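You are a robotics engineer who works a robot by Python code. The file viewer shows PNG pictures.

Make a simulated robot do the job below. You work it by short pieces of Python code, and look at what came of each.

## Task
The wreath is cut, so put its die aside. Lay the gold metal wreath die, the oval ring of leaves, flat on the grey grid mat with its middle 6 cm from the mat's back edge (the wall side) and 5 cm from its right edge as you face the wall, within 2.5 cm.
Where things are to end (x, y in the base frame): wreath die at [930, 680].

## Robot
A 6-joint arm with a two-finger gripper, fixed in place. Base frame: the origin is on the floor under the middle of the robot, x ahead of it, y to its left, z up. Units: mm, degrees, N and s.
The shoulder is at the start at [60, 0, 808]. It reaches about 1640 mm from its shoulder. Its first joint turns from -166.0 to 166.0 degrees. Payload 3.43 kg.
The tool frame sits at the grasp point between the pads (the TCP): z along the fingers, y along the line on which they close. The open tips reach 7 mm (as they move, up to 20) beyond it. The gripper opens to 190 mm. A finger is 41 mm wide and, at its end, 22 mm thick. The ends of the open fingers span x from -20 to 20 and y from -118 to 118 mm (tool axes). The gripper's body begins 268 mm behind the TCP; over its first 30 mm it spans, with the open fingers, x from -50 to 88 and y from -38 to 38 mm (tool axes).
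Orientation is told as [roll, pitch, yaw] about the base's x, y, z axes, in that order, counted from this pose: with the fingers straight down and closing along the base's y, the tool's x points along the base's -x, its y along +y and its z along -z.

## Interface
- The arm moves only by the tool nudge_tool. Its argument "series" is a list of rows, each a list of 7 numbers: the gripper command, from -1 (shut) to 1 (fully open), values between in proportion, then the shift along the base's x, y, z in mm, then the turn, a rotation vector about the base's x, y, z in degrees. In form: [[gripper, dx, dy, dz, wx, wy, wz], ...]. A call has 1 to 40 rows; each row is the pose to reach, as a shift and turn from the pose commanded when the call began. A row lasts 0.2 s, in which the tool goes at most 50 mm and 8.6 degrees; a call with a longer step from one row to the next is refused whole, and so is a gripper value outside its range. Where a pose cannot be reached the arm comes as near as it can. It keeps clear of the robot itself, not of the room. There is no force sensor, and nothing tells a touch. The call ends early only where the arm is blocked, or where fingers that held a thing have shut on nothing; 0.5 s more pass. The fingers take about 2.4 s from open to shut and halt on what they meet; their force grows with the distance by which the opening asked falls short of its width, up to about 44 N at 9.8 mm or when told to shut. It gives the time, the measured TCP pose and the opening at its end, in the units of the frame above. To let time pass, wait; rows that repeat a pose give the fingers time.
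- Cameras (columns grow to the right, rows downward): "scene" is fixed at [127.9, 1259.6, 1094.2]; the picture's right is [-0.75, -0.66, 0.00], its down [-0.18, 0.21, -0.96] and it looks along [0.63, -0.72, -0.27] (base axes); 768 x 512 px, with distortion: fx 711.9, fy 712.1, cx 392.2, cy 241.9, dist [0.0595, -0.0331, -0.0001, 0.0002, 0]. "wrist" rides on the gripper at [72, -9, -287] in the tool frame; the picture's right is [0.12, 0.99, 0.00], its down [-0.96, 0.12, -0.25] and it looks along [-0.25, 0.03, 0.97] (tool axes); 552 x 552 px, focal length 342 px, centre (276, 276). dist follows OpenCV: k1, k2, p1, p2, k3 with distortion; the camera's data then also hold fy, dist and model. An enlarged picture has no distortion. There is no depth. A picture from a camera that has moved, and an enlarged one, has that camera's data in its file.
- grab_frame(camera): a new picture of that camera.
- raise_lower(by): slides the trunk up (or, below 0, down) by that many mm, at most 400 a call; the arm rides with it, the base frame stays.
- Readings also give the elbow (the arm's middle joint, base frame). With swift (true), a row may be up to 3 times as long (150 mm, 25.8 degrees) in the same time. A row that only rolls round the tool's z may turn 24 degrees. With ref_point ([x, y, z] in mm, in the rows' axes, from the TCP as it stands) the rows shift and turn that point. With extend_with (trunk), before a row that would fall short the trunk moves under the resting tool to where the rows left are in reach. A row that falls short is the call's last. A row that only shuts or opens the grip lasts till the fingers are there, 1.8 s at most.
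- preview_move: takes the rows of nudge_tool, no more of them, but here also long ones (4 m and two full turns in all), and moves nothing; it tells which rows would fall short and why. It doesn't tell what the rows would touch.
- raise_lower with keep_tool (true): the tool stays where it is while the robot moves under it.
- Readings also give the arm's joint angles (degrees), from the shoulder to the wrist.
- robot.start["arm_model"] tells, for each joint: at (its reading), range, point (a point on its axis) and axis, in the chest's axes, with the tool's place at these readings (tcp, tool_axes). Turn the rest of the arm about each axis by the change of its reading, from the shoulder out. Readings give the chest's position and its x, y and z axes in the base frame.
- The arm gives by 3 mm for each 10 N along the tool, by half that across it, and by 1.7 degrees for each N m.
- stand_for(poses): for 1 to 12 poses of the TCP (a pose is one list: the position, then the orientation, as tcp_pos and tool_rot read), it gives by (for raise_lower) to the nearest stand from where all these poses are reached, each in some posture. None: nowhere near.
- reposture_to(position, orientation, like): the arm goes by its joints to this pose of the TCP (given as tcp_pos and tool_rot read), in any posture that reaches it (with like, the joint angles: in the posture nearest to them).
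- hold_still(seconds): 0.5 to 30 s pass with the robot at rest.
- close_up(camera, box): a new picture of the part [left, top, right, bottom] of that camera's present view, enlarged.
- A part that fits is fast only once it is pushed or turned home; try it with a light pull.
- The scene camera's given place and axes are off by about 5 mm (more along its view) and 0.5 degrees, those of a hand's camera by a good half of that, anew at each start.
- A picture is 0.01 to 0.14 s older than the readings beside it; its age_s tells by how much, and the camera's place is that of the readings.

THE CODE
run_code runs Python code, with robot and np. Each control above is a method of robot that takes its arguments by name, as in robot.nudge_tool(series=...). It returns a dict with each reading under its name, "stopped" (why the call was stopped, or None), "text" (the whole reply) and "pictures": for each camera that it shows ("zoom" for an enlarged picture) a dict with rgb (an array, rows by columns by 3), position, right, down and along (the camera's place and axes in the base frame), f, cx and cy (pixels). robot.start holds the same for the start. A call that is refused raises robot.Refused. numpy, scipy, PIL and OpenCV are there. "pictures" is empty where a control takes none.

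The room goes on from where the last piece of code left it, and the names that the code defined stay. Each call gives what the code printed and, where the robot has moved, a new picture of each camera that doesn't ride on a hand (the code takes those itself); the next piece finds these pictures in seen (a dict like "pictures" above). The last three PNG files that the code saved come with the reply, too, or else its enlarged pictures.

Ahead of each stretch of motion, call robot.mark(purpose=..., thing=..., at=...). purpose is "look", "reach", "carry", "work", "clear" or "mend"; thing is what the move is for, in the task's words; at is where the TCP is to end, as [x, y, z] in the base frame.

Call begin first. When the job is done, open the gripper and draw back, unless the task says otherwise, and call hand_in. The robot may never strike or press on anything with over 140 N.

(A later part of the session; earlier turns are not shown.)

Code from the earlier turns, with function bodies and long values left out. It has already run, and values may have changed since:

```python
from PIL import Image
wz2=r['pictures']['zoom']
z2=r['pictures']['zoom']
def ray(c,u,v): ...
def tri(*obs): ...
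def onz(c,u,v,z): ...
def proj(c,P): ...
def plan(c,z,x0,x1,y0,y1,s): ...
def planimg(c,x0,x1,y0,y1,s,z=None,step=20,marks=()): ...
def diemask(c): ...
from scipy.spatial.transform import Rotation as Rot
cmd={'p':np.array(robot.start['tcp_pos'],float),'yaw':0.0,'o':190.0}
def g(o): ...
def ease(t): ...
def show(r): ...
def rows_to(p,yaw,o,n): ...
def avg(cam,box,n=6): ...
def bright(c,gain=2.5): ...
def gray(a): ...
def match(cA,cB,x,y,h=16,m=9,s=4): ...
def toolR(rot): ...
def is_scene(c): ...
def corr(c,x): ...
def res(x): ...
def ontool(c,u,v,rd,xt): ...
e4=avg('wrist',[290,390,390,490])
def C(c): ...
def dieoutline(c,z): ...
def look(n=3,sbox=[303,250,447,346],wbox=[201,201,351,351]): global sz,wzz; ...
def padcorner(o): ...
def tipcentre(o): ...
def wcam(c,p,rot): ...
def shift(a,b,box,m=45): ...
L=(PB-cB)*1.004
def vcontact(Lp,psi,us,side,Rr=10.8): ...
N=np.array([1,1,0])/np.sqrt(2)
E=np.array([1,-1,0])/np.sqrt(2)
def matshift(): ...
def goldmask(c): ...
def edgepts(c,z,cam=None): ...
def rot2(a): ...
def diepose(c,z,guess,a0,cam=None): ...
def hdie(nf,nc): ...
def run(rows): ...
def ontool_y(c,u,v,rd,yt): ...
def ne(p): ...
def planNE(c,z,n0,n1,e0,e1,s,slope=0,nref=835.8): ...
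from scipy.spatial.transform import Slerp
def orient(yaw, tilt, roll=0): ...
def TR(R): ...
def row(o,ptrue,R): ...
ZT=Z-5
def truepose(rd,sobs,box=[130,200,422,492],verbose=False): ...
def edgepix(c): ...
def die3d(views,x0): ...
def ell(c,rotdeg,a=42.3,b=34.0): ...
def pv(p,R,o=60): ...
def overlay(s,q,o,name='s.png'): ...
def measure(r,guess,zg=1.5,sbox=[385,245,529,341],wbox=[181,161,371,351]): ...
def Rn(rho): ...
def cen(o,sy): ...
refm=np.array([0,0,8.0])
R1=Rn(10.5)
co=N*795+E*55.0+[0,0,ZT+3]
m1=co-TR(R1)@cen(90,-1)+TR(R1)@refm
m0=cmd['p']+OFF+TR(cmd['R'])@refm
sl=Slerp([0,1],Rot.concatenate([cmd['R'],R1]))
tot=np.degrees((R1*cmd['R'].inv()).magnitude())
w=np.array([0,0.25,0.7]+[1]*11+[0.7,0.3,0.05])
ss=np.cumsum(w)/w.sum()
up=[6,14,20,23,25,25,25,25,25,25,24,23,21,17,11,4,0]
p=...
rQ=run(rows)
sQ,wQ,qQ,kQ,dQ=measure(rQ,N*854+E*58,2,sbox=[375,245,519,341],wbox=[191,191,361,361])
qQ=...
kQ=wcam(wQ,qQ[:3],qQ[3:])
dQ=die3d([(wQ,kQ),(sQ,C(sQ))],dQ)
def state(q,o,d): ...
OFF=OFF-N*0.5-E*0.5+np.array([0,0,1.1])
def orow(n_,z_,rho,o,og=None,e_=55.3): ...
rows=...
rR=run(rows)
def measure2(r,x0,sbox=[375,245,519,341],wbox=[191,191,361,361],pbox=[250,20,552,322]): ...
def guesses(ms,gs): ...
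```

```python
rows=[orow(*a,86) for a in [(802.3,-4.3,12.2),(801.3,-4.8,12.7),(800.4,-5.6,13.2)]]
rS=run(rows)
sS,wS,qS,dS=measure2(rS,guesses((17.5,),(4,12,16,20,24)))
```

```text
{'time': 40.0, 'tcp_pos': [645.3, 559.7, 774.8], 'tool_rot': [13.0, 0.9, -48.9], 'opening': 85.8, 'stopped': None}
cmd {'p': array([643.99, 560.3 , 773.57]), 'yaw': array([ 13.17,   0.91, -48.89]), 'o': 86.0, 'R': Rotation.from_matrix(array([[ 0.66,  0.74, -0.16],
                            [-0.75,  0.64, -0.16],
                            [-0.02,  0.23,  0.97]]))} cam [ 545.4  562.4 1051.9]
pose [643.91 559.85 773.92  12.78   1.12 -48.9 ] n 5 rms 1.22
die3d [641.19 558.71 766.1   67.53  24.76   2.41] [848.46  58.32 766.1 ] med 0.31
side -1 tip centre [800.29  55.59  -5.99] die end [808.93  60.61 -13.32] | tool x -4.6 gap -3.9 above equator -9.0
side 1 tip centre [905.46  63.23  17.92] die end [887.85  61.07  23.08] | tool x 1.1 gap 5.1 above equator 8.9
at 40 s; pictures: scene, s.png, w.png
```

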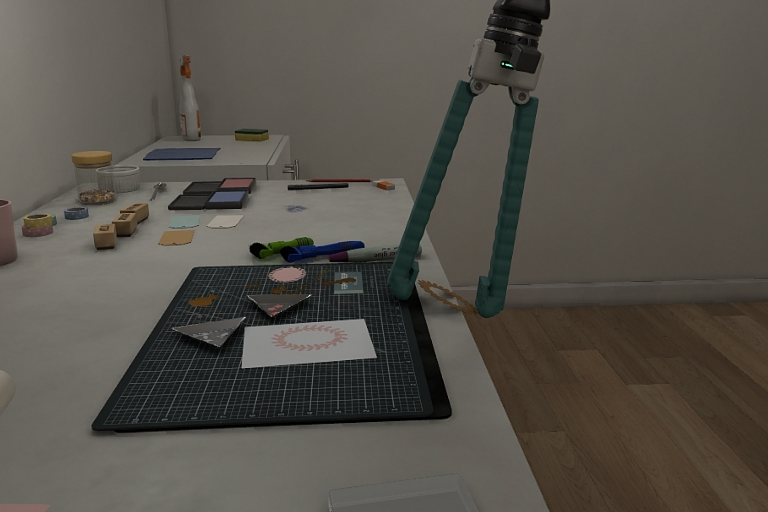

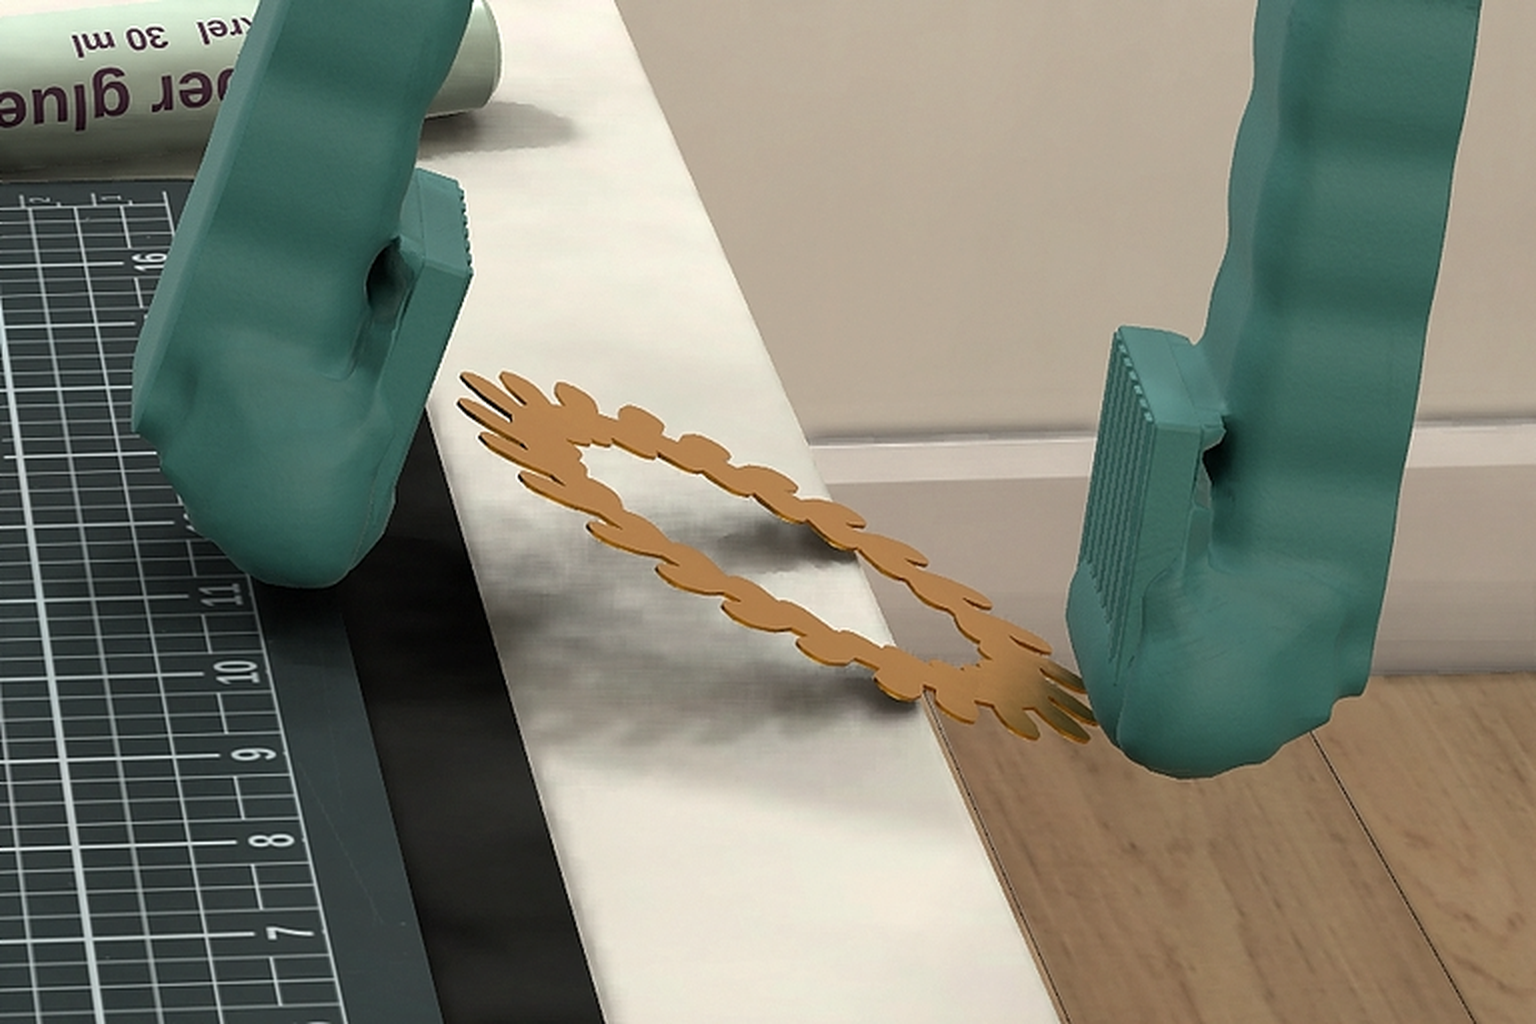

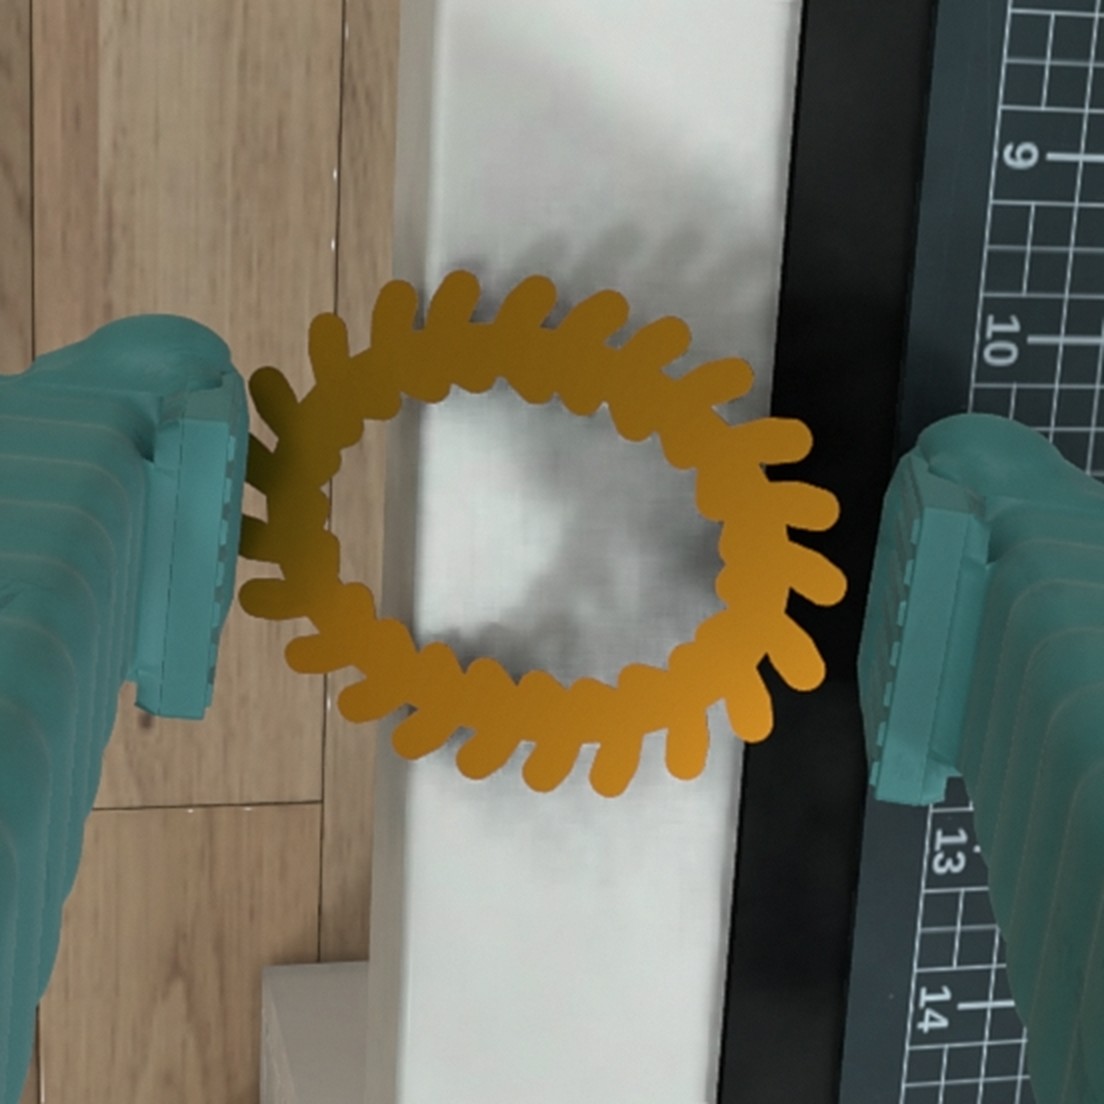

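```python
d=N*1.0
rows=[[g(86),float(d[0]),float(d[1]),z,0,0,0] for z in (7,12,15)]
robot.mark(purpose='mend',thing='wreath die',at=list(map(float,cmd['p']+rows[-1][1:4])))
rT=run(rows)
sT,wT,qT,dT=measure2(rT,guesses((9,14,),(1,4,10)))
```

```text
{'time': 41.0, 'tcp_pos': [645.6, 558.8, 789.5], 'tool_rot': [13.0, 0.9, -48.9], 'opening': 85.8, 'stopped': None}
cmd {'p': array([644.7 , 561.01, 788.57]), 'yaw': array([ 13.17,   0.91, -48.89]), 'o': 86.0, 'R': Rotation.from_matrix(array([[ 0.66,  0.74, -0.16],
                            [-0.75,  0.64, -0.16],
                            [-0.02,  0.23,  0.97]]))} cam [ 546.9  561.6 1069. ]
pose [644.81 558.78 788.8   12.8    1.08 -48.93] n 5 rms 1.06
die3d [641.48 559.95 762.46  67.33   3.36   0.2 ] [849.54  57.66 762.46] med 0.28
side -1 tip centre [800.18  56.97   8.87] die end [805.85  60.19  -1.13] | tool x -3.0 gap -7.5 above equator -11.0
side 1 tip centre [905.34  64.65  32.82] die end [892.61  60.2    3.96] | tool x 3.0 gap 8.1 above equator -25.3
at 41 s; pictures: scene, s.png, w.png
```

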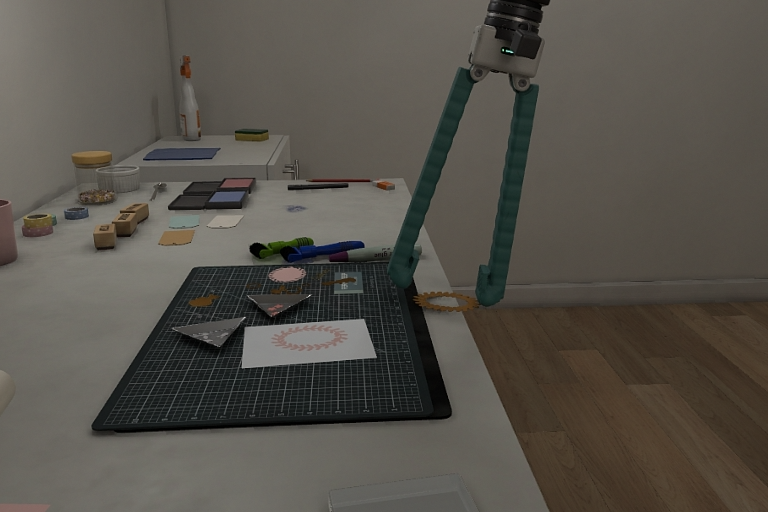

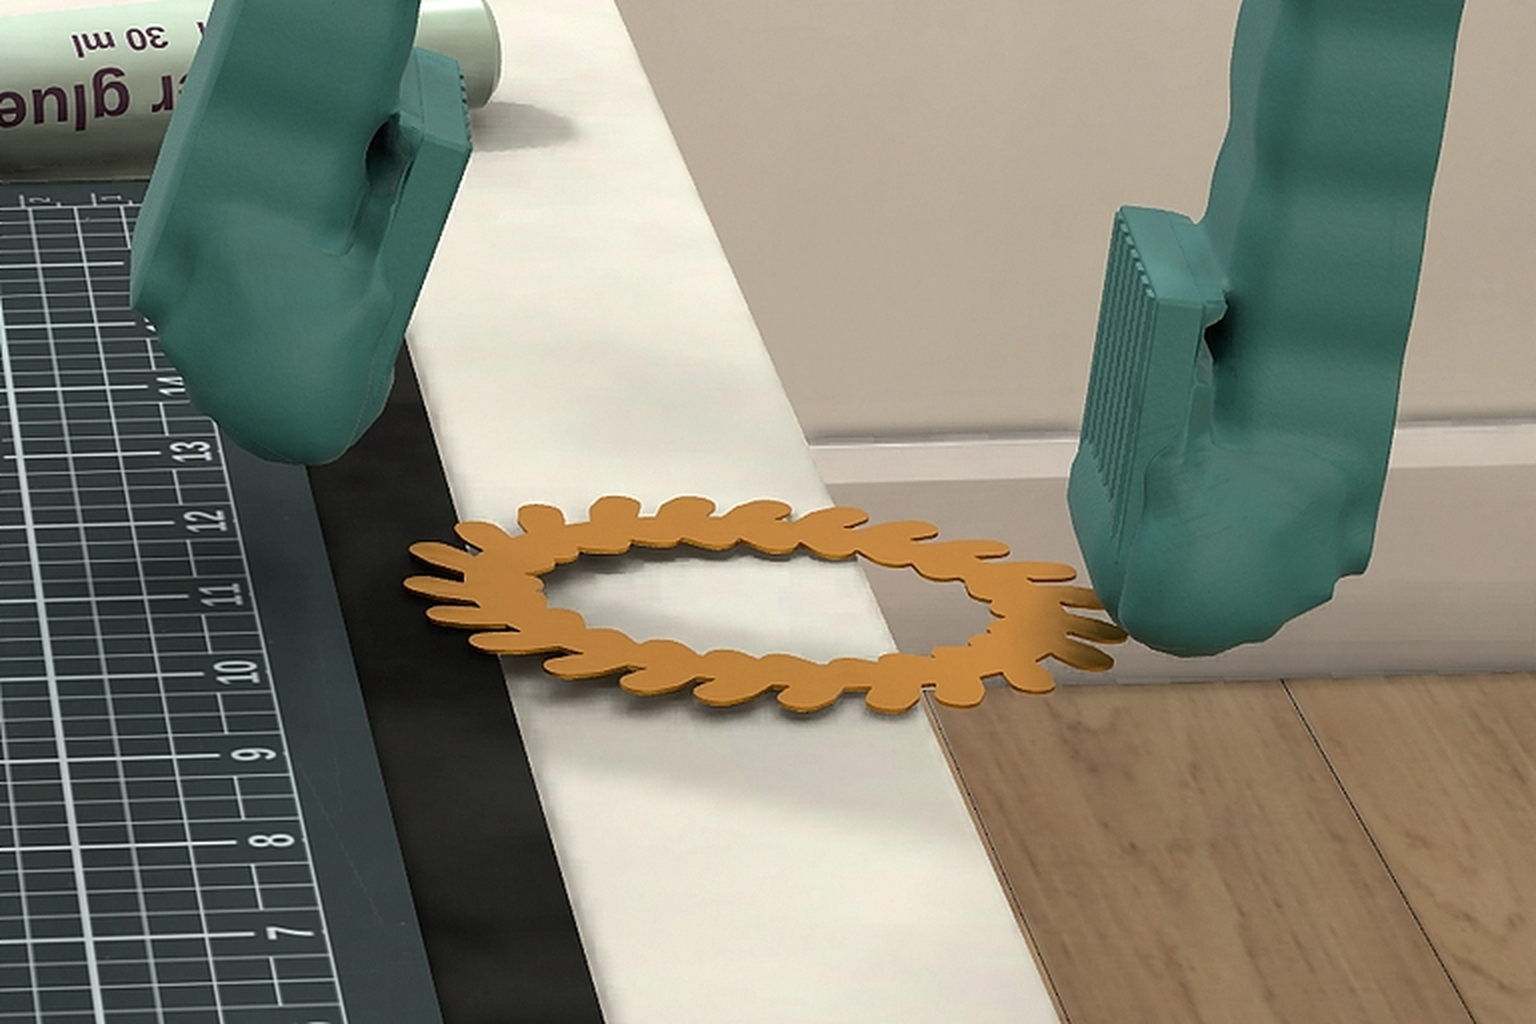

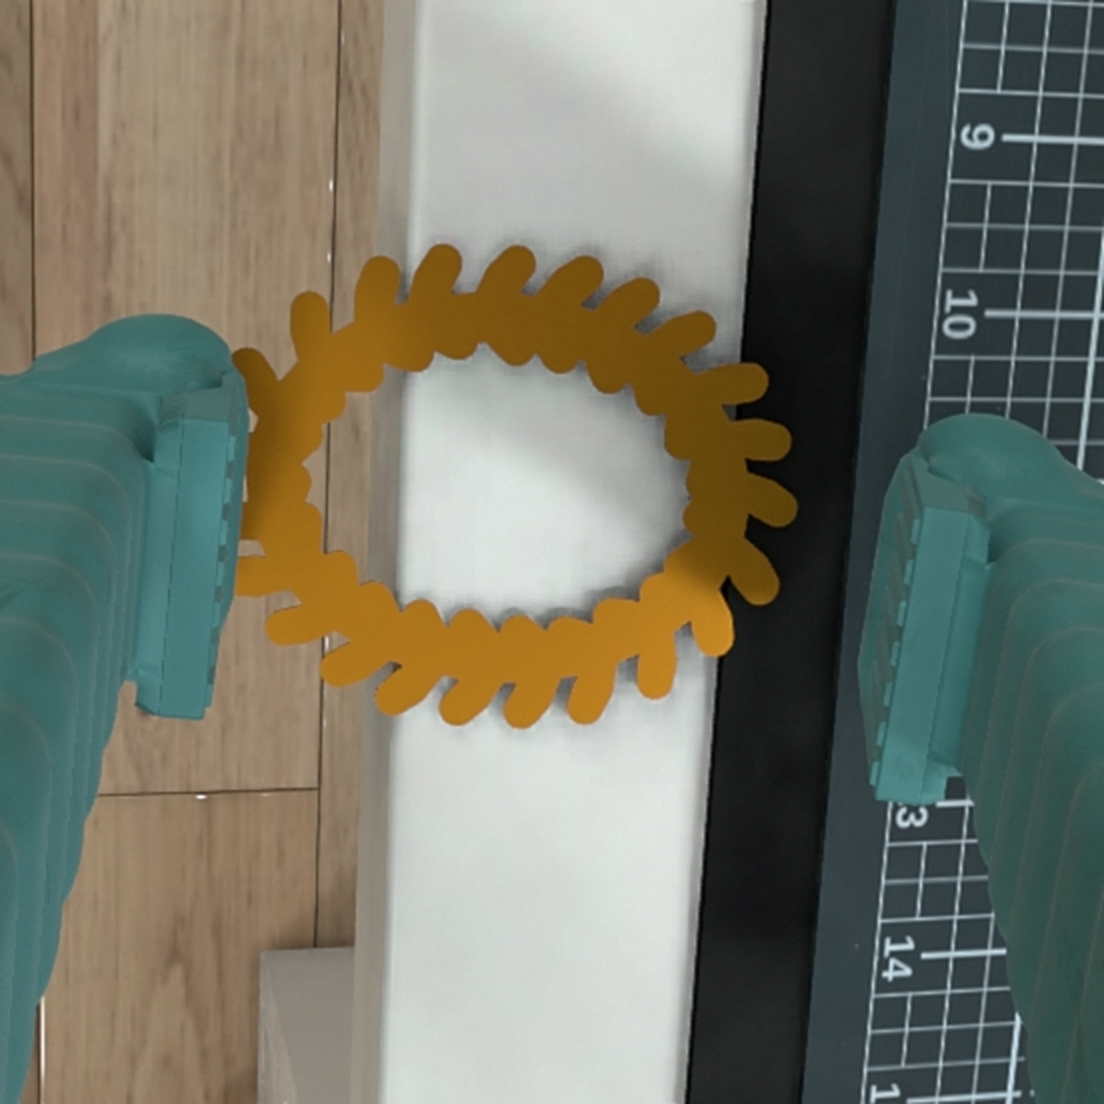

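```python
AZ=43.9
def Ry(rho,az=AZ): return Rot.from_euler('z',az-90,degrees=True)*Rot.from_euler('x',rho,degrees=True)
refP=np.array([0,0,9.0]);OFF=E*0.4
def Pw(n_,z_,e_=57.0): return N*n_+E*e_+[0,0,ZT+z_]
def prow(P,R,o): return row(o,P-TR(R)@refP,R)
P0=cmd['p']+OFF+TR(cmd['R'])@refP;print(ne(P0)-[0,0,ZT])
sl=Slerp([0,1],Rot.concatenate([cmd['R'],Ry(65)]))
way=[(851,27,0.01,86),(846,35,0.07,72),(837,40,0.18,56),(825,42,0.32,40),(813,40,0.47,26),(802,34,0.62,26),(794,26,0.76,26),(789,16,0.88,26),(787,7,0.96,26),(787,0.5,1,26),(788,-2,1,26)]
rows=[prow(Pw(n_,z_,ne(P0)[1]+(56.5-ne(P0)[1])*min(1,s*3)),sl(s),o) for n_,z_,s,o in way]
print(robot.preview_move(series=rows)['text'])
def pose6(P,R): return [*map(float,P-TR(R)@refP),*map(float,R.as_euler('xyz',degrees=True))]
for rho in(55,60,65,70):
    print(rho,robot.stand_for(poses=[pose6(Pw(790,-2),Ry(rho))])['text'],robot.stand_for(poses=[pose6(Pw(824,-2),Ry(rho))])['text'],robot.stand_for(poses=[pose6(np.array([907,662,797.]),Ry(rho,38))])['text'])
for rho in(45,50,55,60,65):
    print(rho,robot.preview_move(series=[prow(Pw(795,-2),Ry(rho),26)])['text'])
```

```text
[854.62  59.58  19.28]
would fall short: row 8, 9, 10, 11 (row 8: joint 3 at its end (1 is at the shoulder); short by 13.0 mm and 6.0 degrees; no clear posture reaches the last pose from here; it does with the tool turned by [-21.0, 22.0, 0.0] degrees about the base axes; with extend_with the robot looks for a place from which the rows are in reach)
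55 by: -100.0 by: 0.0 by: 0.0
60 by: None by: -100.0 by: 0.0
65 by: None by: None by: 0.0
70 by: None by: None by: 0.0
45 every row is in reach
50 every row is in reach
55 would fall short: row 1 (row 1: joint 3 at its end (1 is at the shoulder); short by 7.0 mm and 4.0 degrees; the last pose is in reach with the trunk moved by -100.0 mm; with extend_with the robot looks for a place from which the rows are in reach)
60 would fall short: row 1 (row 1: joint 3 at its end (1 is at the shoulder); short by 13.0 mm and 8.0 degrees; the last pose is in reach with the trunk moved by -150.0 mm; with extend_with the robot looks for a place from which the rows are in reach)
65 would fall short: row 1 (row 1: joint 3 at its end (1 is at the shoulder); short by 18.0 mm and 12.0 degrees; no clear posture reaches the last pose from here; it does with the tool turned by [-10.0, 11.0, 0.0] degrees about the base axes; with extend_with the robot looks for a place from which the rows are in reach)
at 41 s; pictures: scene
```

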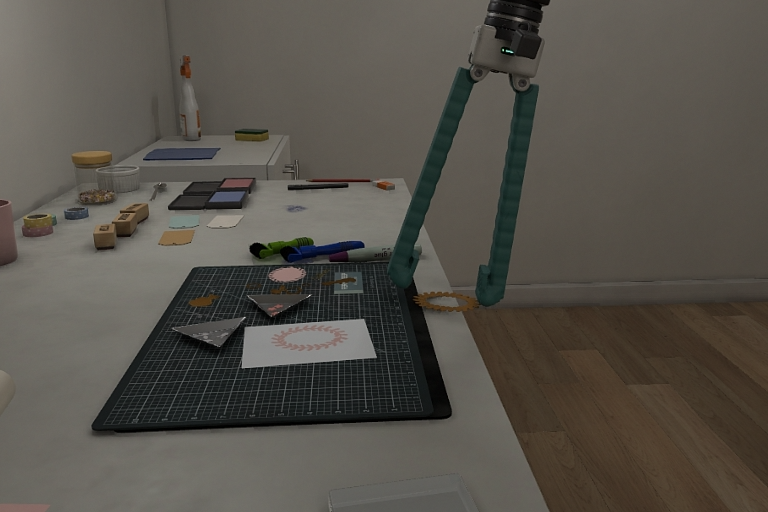

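```python
def Rway(rho):
    s=min(1,(rho-13.2)/8);return Slerp([0,1],Rot.concatenate([Rn(rho),Ry(rho)]))(max(0,s))
way=[(853,25,13.5,86),(849,33,16,70),(841,38,21,54),(830,41,28,38),(819,39,35,30),(810,32,42,30),(805,21,47,30),(803,9,49.5,30),(805,0,51,30),(812,-3,53,30),(821,-3,55,30),(826.5,-3,56,30)]
rows=[prow(Pw(n_,z_,59.6+(56.5-59.6)*min(1,(i+1)/3)),Rway(rho),o) for i,(n_,z_,rho,o) in enumerate(way)]
seg=np.stack([np.linspace(805.9,892.6,200),np.linspace(-1.1,4,200)],1)
for (n_,z_,rho,o),oa in zip(way,[86,86,80,66,50,36,30,30,30,30,30,30]):
    out=[]
    for oo in (o,oa):
      for sy in(-1,1):
        c=ne(Pw(n_,z_)+TR(Rway(rho))@(cen(oo,sy)-refP))-[0,0,ZT];out.append(round(float(np.linalg.norm(seg-c[[0,2]],axis=1).min()-11.5),1))
    print(out)
more=[prow(Pw(n_,z_,56.5),Ry(rho),30) for n_,z_,rho in [(827,10,57),(828.5,25,59),(831,38,60),(835,60,60)]]
print(robot.preview_move(series=rows+more)['text'])
```

```text
[4.4, 25.7, 4.4, 25.7]
[10.6, 30.8, 11.0, 34.5]
[14.1, 37.2, 13.9, 42.0]
[16.6, 41.6, 15.1, 48.0]
[14.9, 41.3, 14.0, 46.8]
[10.3, 37.5, 10.6, 39.4]
[7.3, 28.5, 7.3, 28.5]
[10.5, 17.4, 10.5, 17.4]
[14.3, 8.8, 14.3, 8.8]
[13.1, 6.0, 13.1, 6.0]
[11.8, 6.1, 11.8, 6.1]
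[12.3, 6.0, 12.3, 6.0]
would fall short: row 11, 12, 13, 14, 15 (row 11: joint 3 at its end (1 is at the shoulder); short by 7.0 mm and 2.0 degrees; another posture of the arm reaches the last pose; with extend_with the robot looks for a place from which the rows are in reach)
at 41 s; pictures: scene
```

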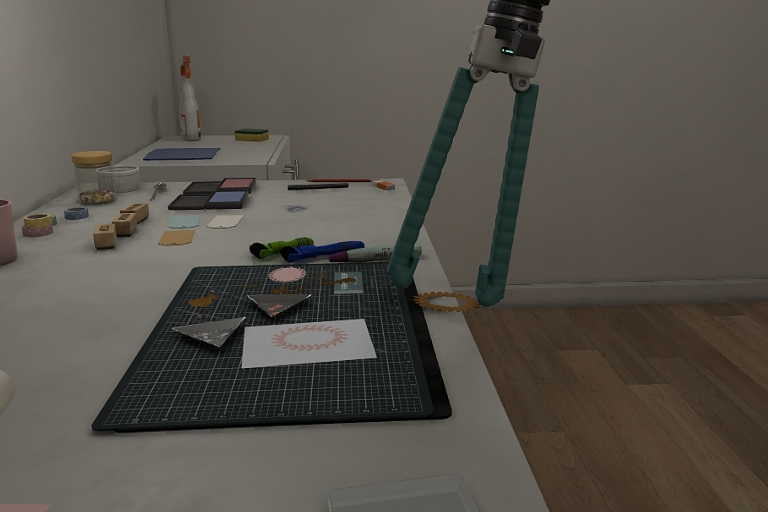

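```python
am=robot.start['arm_model'];pt=np.array(am['point'])
L1=np.linalg.norm(pt[3]-pt[1]);L2=np.linalg.norm(pt[5]-pt[3])
def bend(d): return np.degrees(np.arccos((d*d-L1*L1-L2*L2)/(2*L1*L2)))
b0=89.31-bend(np.linalg.norm(pt[5]-pt[1]))
def elbow(P,R,by): return round(float(b0+bend(np.linalg.norm(P-TR(R)@[0,0,424]-[60,0,807+by]))),1)
for by in (0,-100,-150,-175):
    print(by,[elbow(Pw(n_,z_),Ry(r_),by) for n_,z_,r_ in [(795,-2,50),(821,-3,55),(800,0,56),(800,0,58),(825,-3,60),(825,-3,62),(825,-3,64),(830,25,65)]])
```

```text
0 [146.2, 147.4, 150.1, 151.5, 150.3, 151.6, 152.8, 151.8]
-100 [140.2, 141.9, 144.4, 145.9, 145.3, 146.7, 148.1, 146.7]
-150 [136.7, 138.6, 141.0, 142.6, 142.1, 143.6, 145.1, 143.5]
-175 [134.8, 136.8, 139.2, 140.7, 140.4, 141.9, 143.4, 141.8]
at 41 s; pictures: none, as the robot has not moved
```

```python
way=[(853.5,26,13.5,86),(850,36,16,66),(843,44,21,46),(835,48,27,28),(831,49,30,28)]
rows=[prow(Pw(n_,z_,59.6+(56.8-59.6)*min(1,(i+1)/3)),Rway(rho),o) for i,(n_,z_,rho,o) in enumerate(way)]
robot.mark(purpose='reach',thing='wreath die',at=pose6(Pw(825.3,-2,56.8),Ry(63))[:3])
rU=run(rows)
r=robot.raise_lower(by=-175,keep_tool=True);print(r['text']);rU2=r
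way=[(828,49,33),(822,49,40),(816,48,47),(810,45,54),(804,39,58.5),(800,28,60),(798,15,60),(798.5,4,60),(803,-1,60.7),(812,-2,62),(821,-2,62.8),(825.3,-2,63)]
rows=[prow(Pw(n_,z_,56.8),Ry(rho),28) for n_,z_,rho in way]
for n_,z_,rho in way:
    print([round(float(np.linalg.norm(seg-(ne(Pw(n_,z_)+TR(Ry(rho))@(cen(28,sy)-refP))-[0,0,ZT])[[0,2]],axis=1).min()-11.5),1) for sy in(-1,1)],elbow(Pw(n_,z_),Ry(rho),-175),end=' ')
more=[prow(Pw(n_,z_,56.8),Ry(rho),28) for n_,z_,rho in [(826,10,64),(828,25,65),(830,38,65),(835,60,65)]]
print(robot.preview_move(series=rows+more)['text'])
```

```text
{'time': 42.4, 'tcp_pos': [623.8, 542.8, 816.8], 'tool_rot': [30.1, -0.2, -46.1], 'opening': 27.8, 'stopped': None}
time: 45.6
tcp_pos: [623.8, 543.0, 816.8]
tool_rot: [29.8, -0.3, -46.1]
opening: 27.8
joint angles: [-44.0, 3.3, 0.0, 110.2, -0.5, 36.7, 90.4]
elbow: [124.0, 62.1, 1338.2]
trunk travel left (down, up): [-8.0, 232.0]
chest position: [-0.2, -1.1, 633.5]
chest axes: [[1.0, 0.0, 0.0], [0.0, 1.0, -0.0002], [0.0, 0.0002, 1.0]]
[24.8, 49.5] 113.1 [22.6, 52.4] 119.9 [20.0, 54.1] 126.6 [16.4, 53.6] 133.2 [12.4, 49.1] 137.8 [8.3, 38.7] 140.2 [9.6, 25.9] 141.4 [14.4, 14.9] 142.2 [14.9, 9.8] 142.7 [12.2, 8.5] 143.0 [11.9, 8.2] 142.8 [12.1, 8.0] 142.6 every row is in reach
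at 46 s; pictures: scene
```

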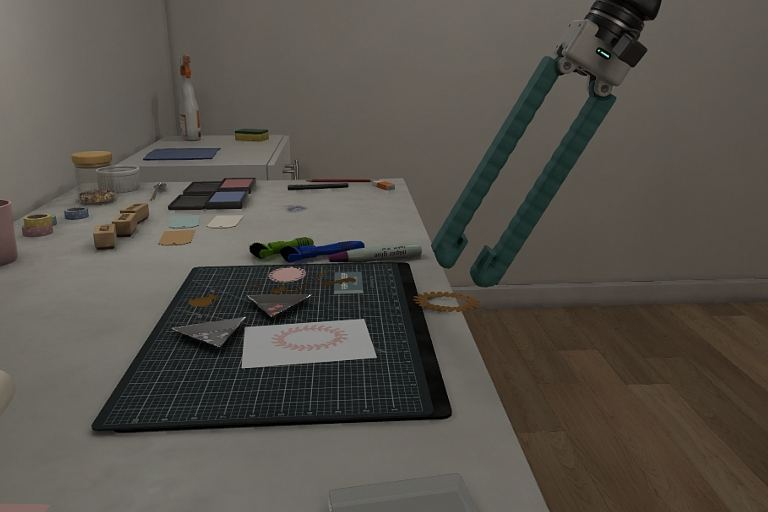

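```python
way=[(829,50,32),(824,52,37),(818,53,43),(812,52,49),(806,49,54),(801,43,58),(798.5,35,60),(798,30,60)]
rows=[prow(Pw(n_,z_,56.8),Ry(rho),28) for n_,z_,rho in way]
rV=run(rows);print(rV['joint angles'],ne(np.array(rV['tcp_pos'])+toolR(rV['tool_rot'])@refP)-[0,0,ZT])
```

```text
{'time': 47.5, 'tcp_pos': [601.9, 516.0, 793.9], 'tool_rot': [60.2, -0.1, -46.1], 'opening': 27.8, 'stopped': None}
[-43.7, -3.5, 0.0, 140.5, -0.2, -17.1, 89.9] [798.28  60.9   28.9 ]
at 48 s; pictures: scene
```

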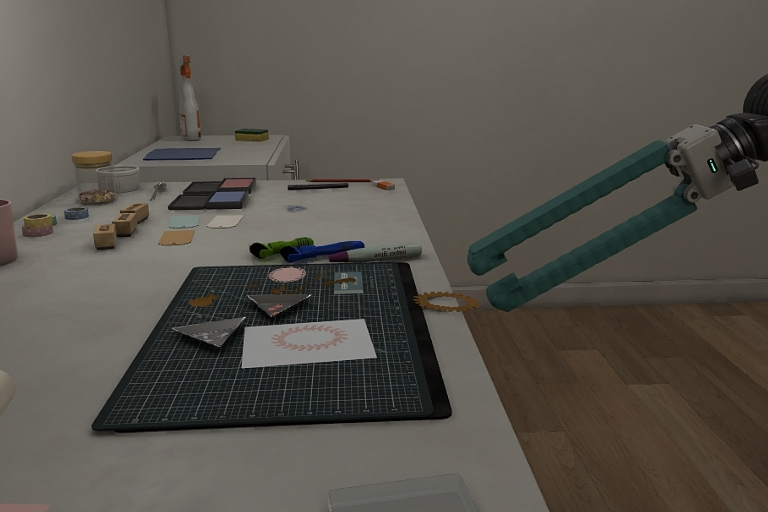

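```python
way=[(798,25,60),(798,15,60),(798.5,5,60),(802,-0.5,60.5),(809,-1.5,61.5),(817,-1.5,62.3),(823,-1.5,62.8),(825.3,-1,63)]
rows=[prow(Pw(n_,z_,55.5),Ry(rho),28) for n_,z_,rho in way]
rW=run(rows);print(rW['joint angles'],ne(np.array(rW['tcp_pos'])+toolR(rW['tool_rot'])@refP)-[0,0,ZT])
sW,wW,qW,dW=measure2(rW,guesses((14,),(4,)),sbox=[390,245,534,341],wbox=[231,191,401,361],pbox=[280,120,552,392])
```

```text
{'time': 49.5, 'tcp_pos': [618.8, 538.1, 763.5], 'tool_rot': [62.9, 0.0, -46.2], 'opening': 27.8, 'stopped': None}
[-44.1, 1.5, 0.0, 142.7, 0.4, -27.2, 89.7] [826.06  57.23  -1.12]
cmd {'p': array([616.76, 539.05, 763.61]), 'yaw': array([ 63. ,   0. , -46.1]), 'o': 28.000000000000004, 'R': Rotation.from_matrix(array([[ 0.69,  0.33, -0.64],
                            [-0.72,  0.31, -0.62],
                            [ 0.  ,  0.89,  0.45]]))} cam [379.8 409.1 886.8]
pose [618.8 538.1 763.5  62.9   0.  -46.2] n 0 rms 0.0
die3d [642.27 559.48 762.26  67.41   3.24   0.2 ] [849.77  58.54 762.26] med 0.51
side -1 tip centre [814.79  57.   -23.33] die end [806.08  61.13  -1.25] | tool x -4.3 gap 4.7 above equator 17.7
side 1 tip centre [837.47  57.47  21.01] die end [892.85  61.02   3.67] | tool x -2.4 gap -20.8 above equator -57.3
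at 50 s; pictures: scene, s.png, w.png
```

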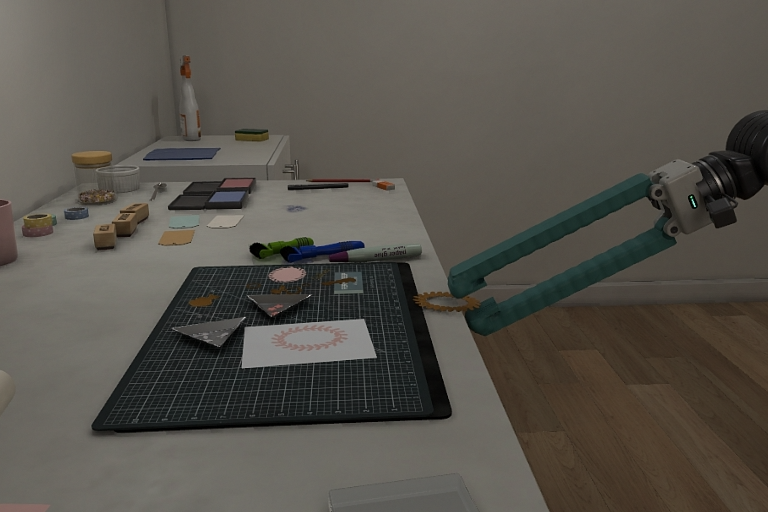

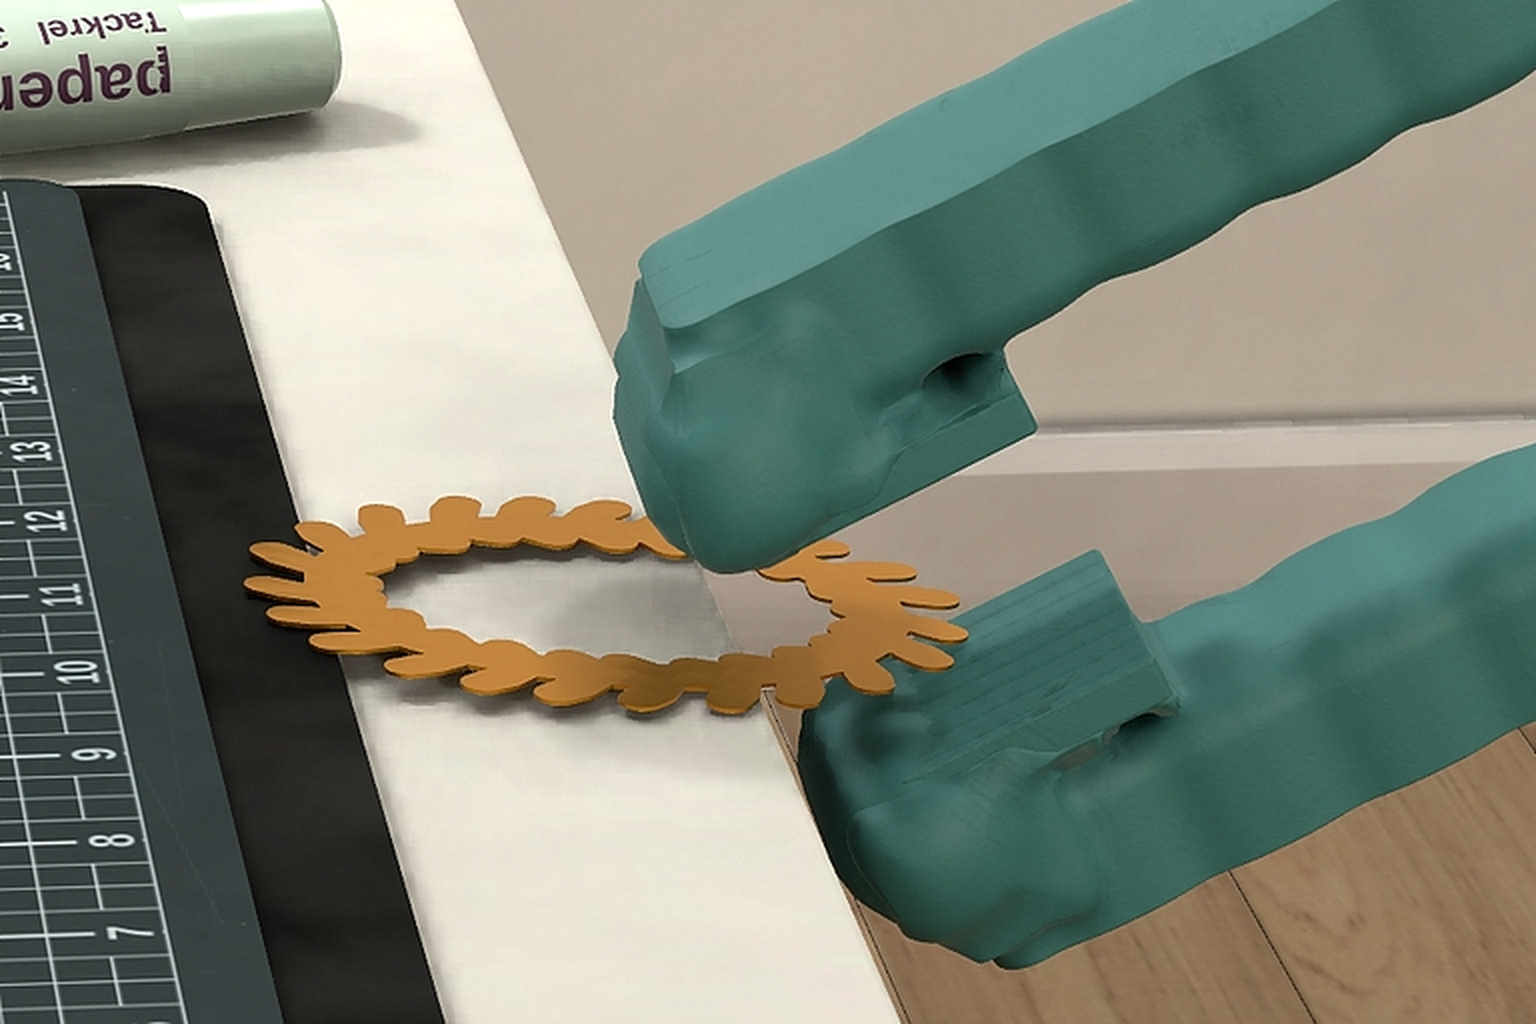

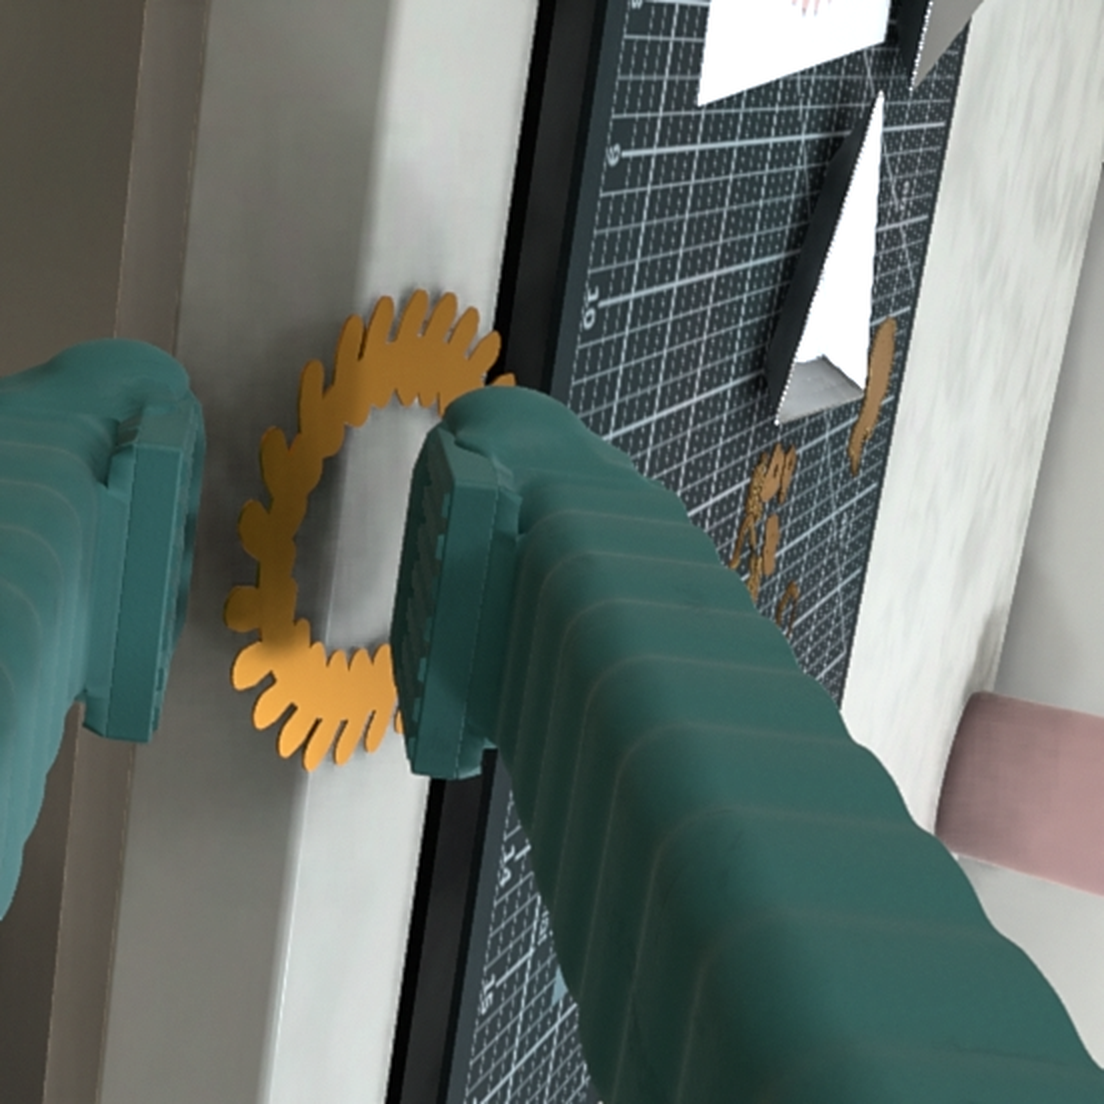

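```python
way=[(825.5,2,63),(825.7,6,63.3),(825.7,11,63.7),(826,17,64.2),(826.7,23,64.6),(827.7,29,64.9),(828.6,33,65),(829,34.5,65)]
rows=[prow(Pw(n_,z_,55.5),Ry(rho),28) for n_,z_,rho in way]
rows+=[prow(Pw(829,34.5,55.5),Ry(65),o) for o in (20,13,0)]
robot.mark(purpose='reach',thing='wreath die',at=pose6(Pw(829,34.5,56.8),Ry(65))[:3])
rX=run(rows);print(ne(np.array(rX['tcp_pos'])+toolR(rX['tool_rot'])@refP)-[0,0,ZT])
sX,wX,qX,dX=measure2(rX,[np.r_[Pw(n_,23,58),67,-25,0] for n_ in (854,859)],sbox=[385,230,529,326],wbox=[211,191,381,361],pbox=[280,120,552,392])
```

```text
{'time': 53.0, 'tcp_pos': [618.8, 539.0, 797.2], 'tool_rot': [64.9, -0.1, -46.3], 'opening': 0.7, 'stopped': None}
[826.84  56.62  32.86]
cmd {'p': array([619.28, 541.57, 798.83]), 'yaw': array([ 65. ,   0. , -46.1]), 'o': 0.0, 'R': Rotation.from_matrix(array([[ 0.69,  0.3 , -0.65],
                            [-0.72,  0.29, -0.63],
                            [ 0.  ,  0.91,  0.42]]))} cam [379.1 409.2 910.5]
pose [618.49 539.11 796.99  64.88  -0.15 -46.26] n 2 rms 0.18
die3d [646.19 563.79 782.26  68.07 -24.11   0.27] [855.58  58.26 782.26] med 0.3
side -1 tip centre [821.62  56.23  22.6 ] die end [816.27  50.38  38.82] | tool x 5.7 gap -0.9 above equator 11.9
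side 1 tip centre [831.17  56.39  42.98] die end [893.51  72.     4.14] | tool x -14.1 gap -2.4 above equator -73.2
at 53 s; pictures: scene, s.png, w.png
```

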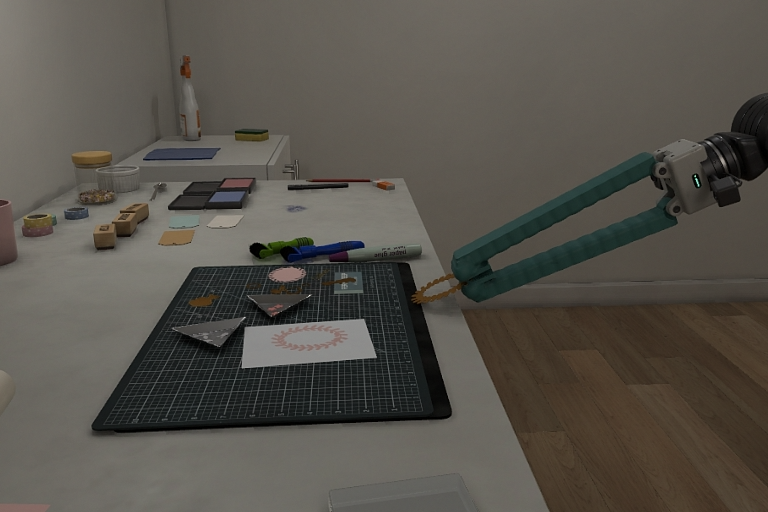

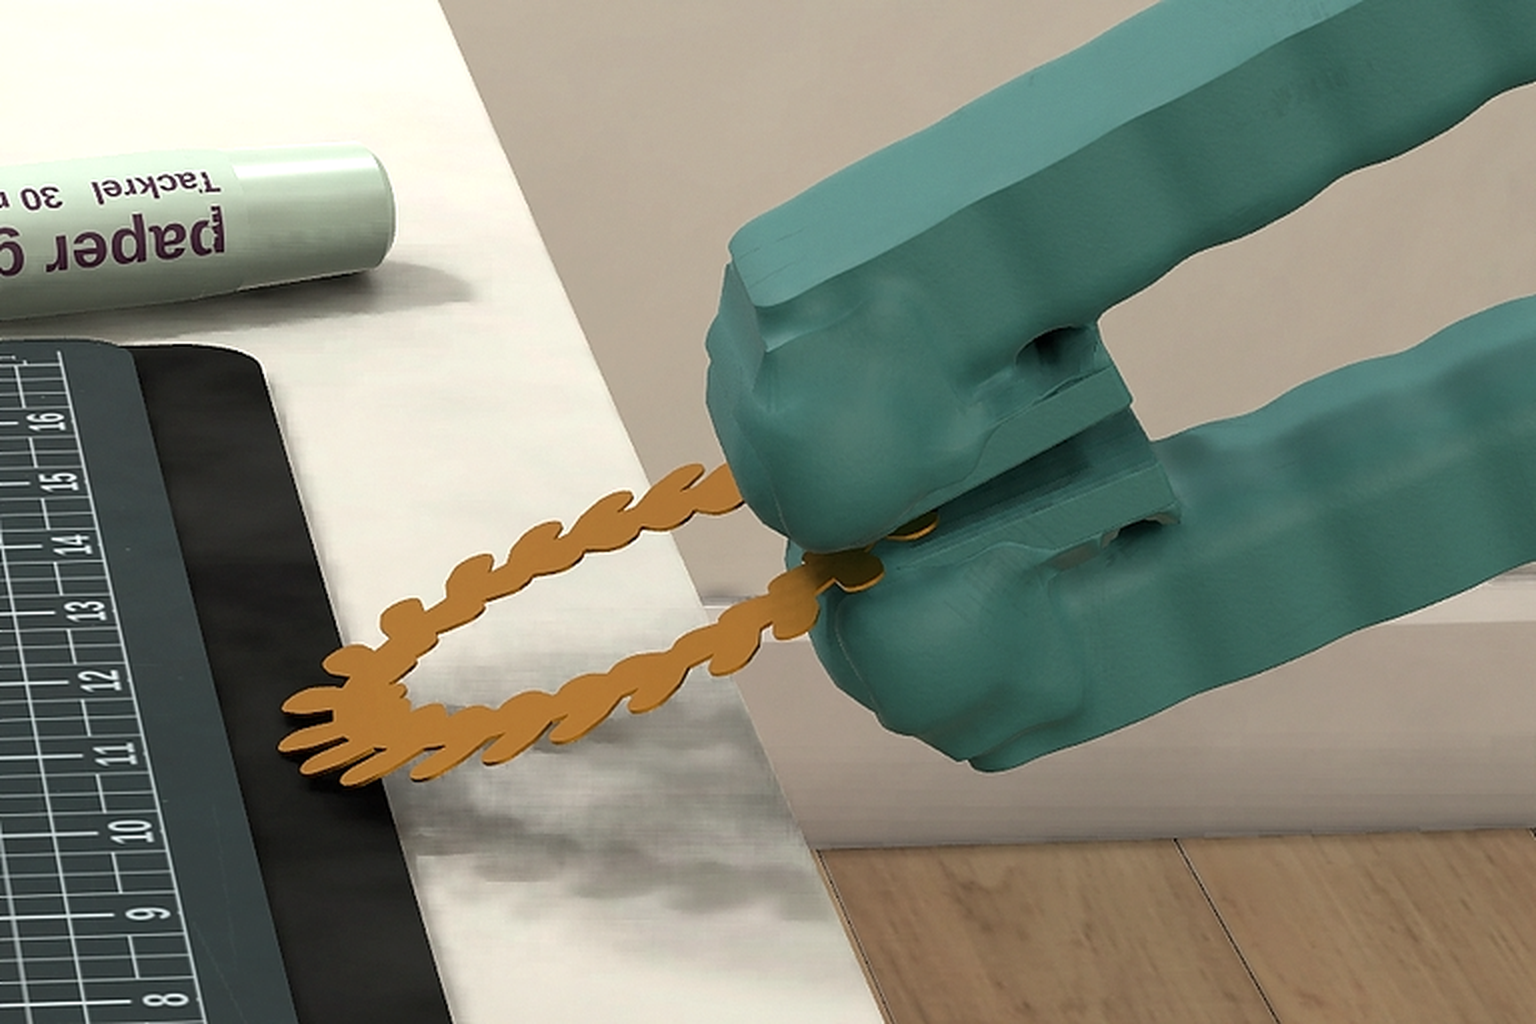

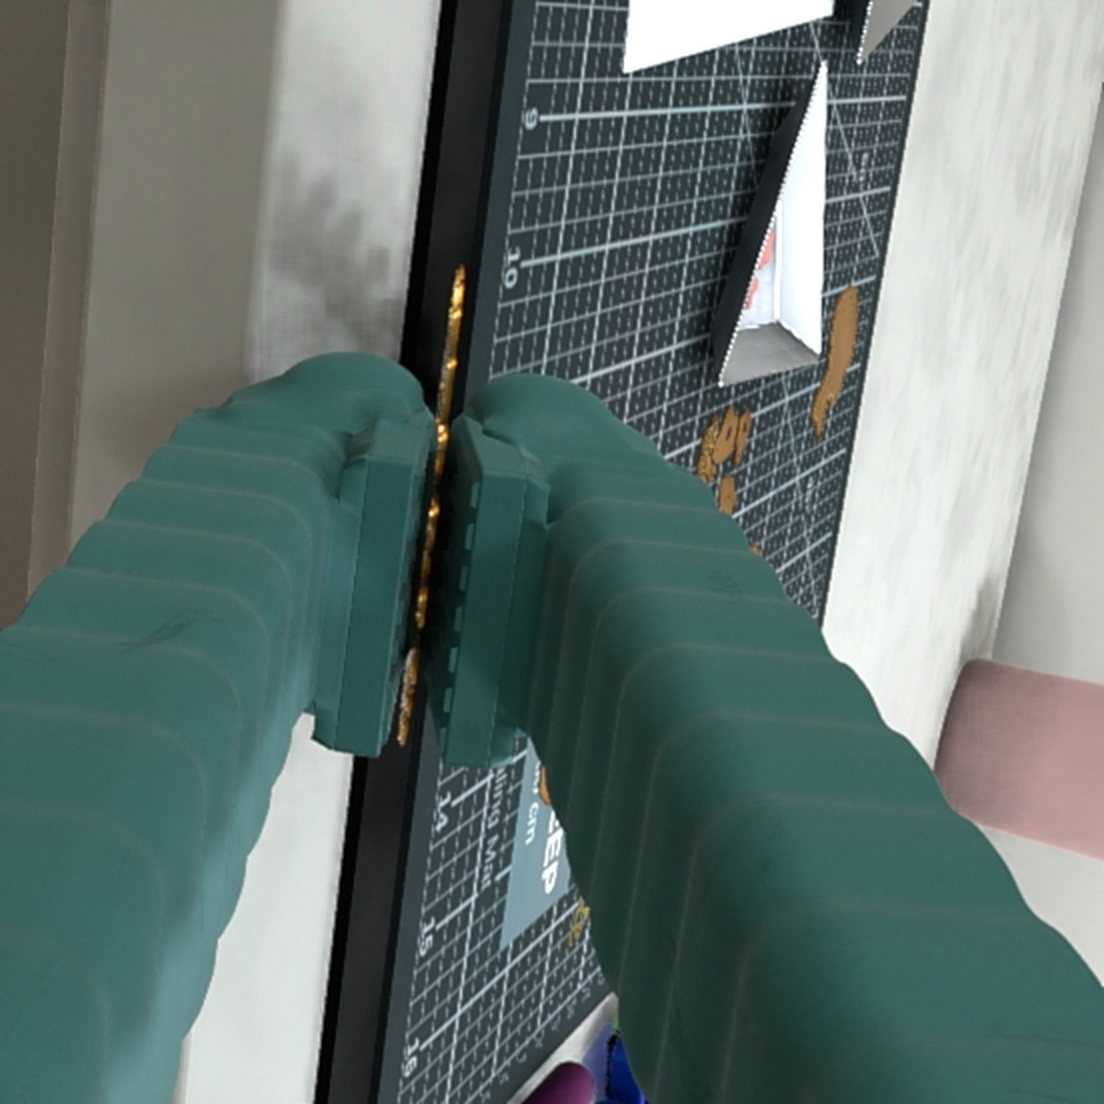

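```python
def azof(P): return float(np.degrees(np.arctan2(P[1]+0.9,P[0]-60.0)))
print(azof(Pw(829,34.5,55.5)))
way=[(829,38),(830,46),(834,57),(841,66),(848,71),(851,72)]
rows=[prow(Pw(n_,z_,56),Ry(65),0) for n_,z_ in way]
robot.mark(purpose='carry',thing='wreath die',at=[902,661,808])
rY=run(rows);print(rY['joint angles'])
sY,wY,qY,dY=measure2(rY,[np.r_[Pw(n_,z_,58),68,-25,0] for n_,z_ in ((878,59),(880,60))],sbox=[365,200,509,296],wbox=[211,191,381,361],pbox=[200,120,472,392])
print('die in tool',toolR(qX[3:]).T@(dX[:3]-qX[:3]),toolR(qY[3:]).T@(dY[:3]-qY[:3]))
rdX={'tcp_pos':qX[:3],'tool_rot':qX[3:]}
for uv in [(1300,665),(1020,765),(990,772),(970,765),(940,750),(890,730),(860,700)]: print(uv,ontool(sX,uv[0]/2,uv[1]/2,rdX,15))
Image.fromarray(np.hstack([planimg(C(wz2),830,1030,570,770,4,marks=[(930,680)]),planimg(C(z2),830,1030,570,770,4,marks=[(930,680)])])).save('p0.png')
```

```text
44.094854452667725
{'time': 54.6, 'tcp_pos': [635.7, 554.3, 836.0], 'tool_rot': [64.7, -0.2, -46.2], 'opening': 0.7, 'stopped': None}
[-44.0, -1.5, 0.0, 136.8, 0.6, -20.1, 89.4]
cmd {'p': array([635.19, 556.78, 836.33]), 'yaw': array([ 65. ,   0. , -46.1]), 'o': 0.0, 'R': Rotation.from_matrix(array([[ 0.69,  0.3 , -0.65],
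                            [-0.72,  0.29, -0.63],
                            [ 0.  ,  0.91,  0.42]]))} cam [395.2 422.1 948.3]
pose [635.7 554.3 836.   64.7  -0.2 -46.2] n 0 rms 0.0
die3d [642.9  602.59 821.82  61.81 -37.64   0.29] [880.69  28.51 821.82] med 0.92
side -1 tip centre [844.48  57.67  61.59] die end [914.26  33.33  34.75] | tool x 25.9 gap -5.6 above equator -74.0
side 1 tip centre [854.1   57.8   81.95] die end [845.58  28.79  87.74] | tool x 28.8 gap -12.4 above equator 10.8
die in tool [-1.28  2.4  39.82] [29.91  3.78 40.93]
(1300, 665) [ 15.   -34.51 -31.35]
(1020, 765) [ 15.   -31.36   3.55]
(990, 772) [ 15.   -30.59   7.11]
(970, 765) [ 15.   -28.71   8.9 ]
(940, 750) [ 15.   -25.39  11.35]
(890, 730) [ 15.   -20.44  15.68]
(860, 700) [ 15.   -15.39  17.36]
at 55 s; pictures: scene, s.png, w.png, p0.png
```

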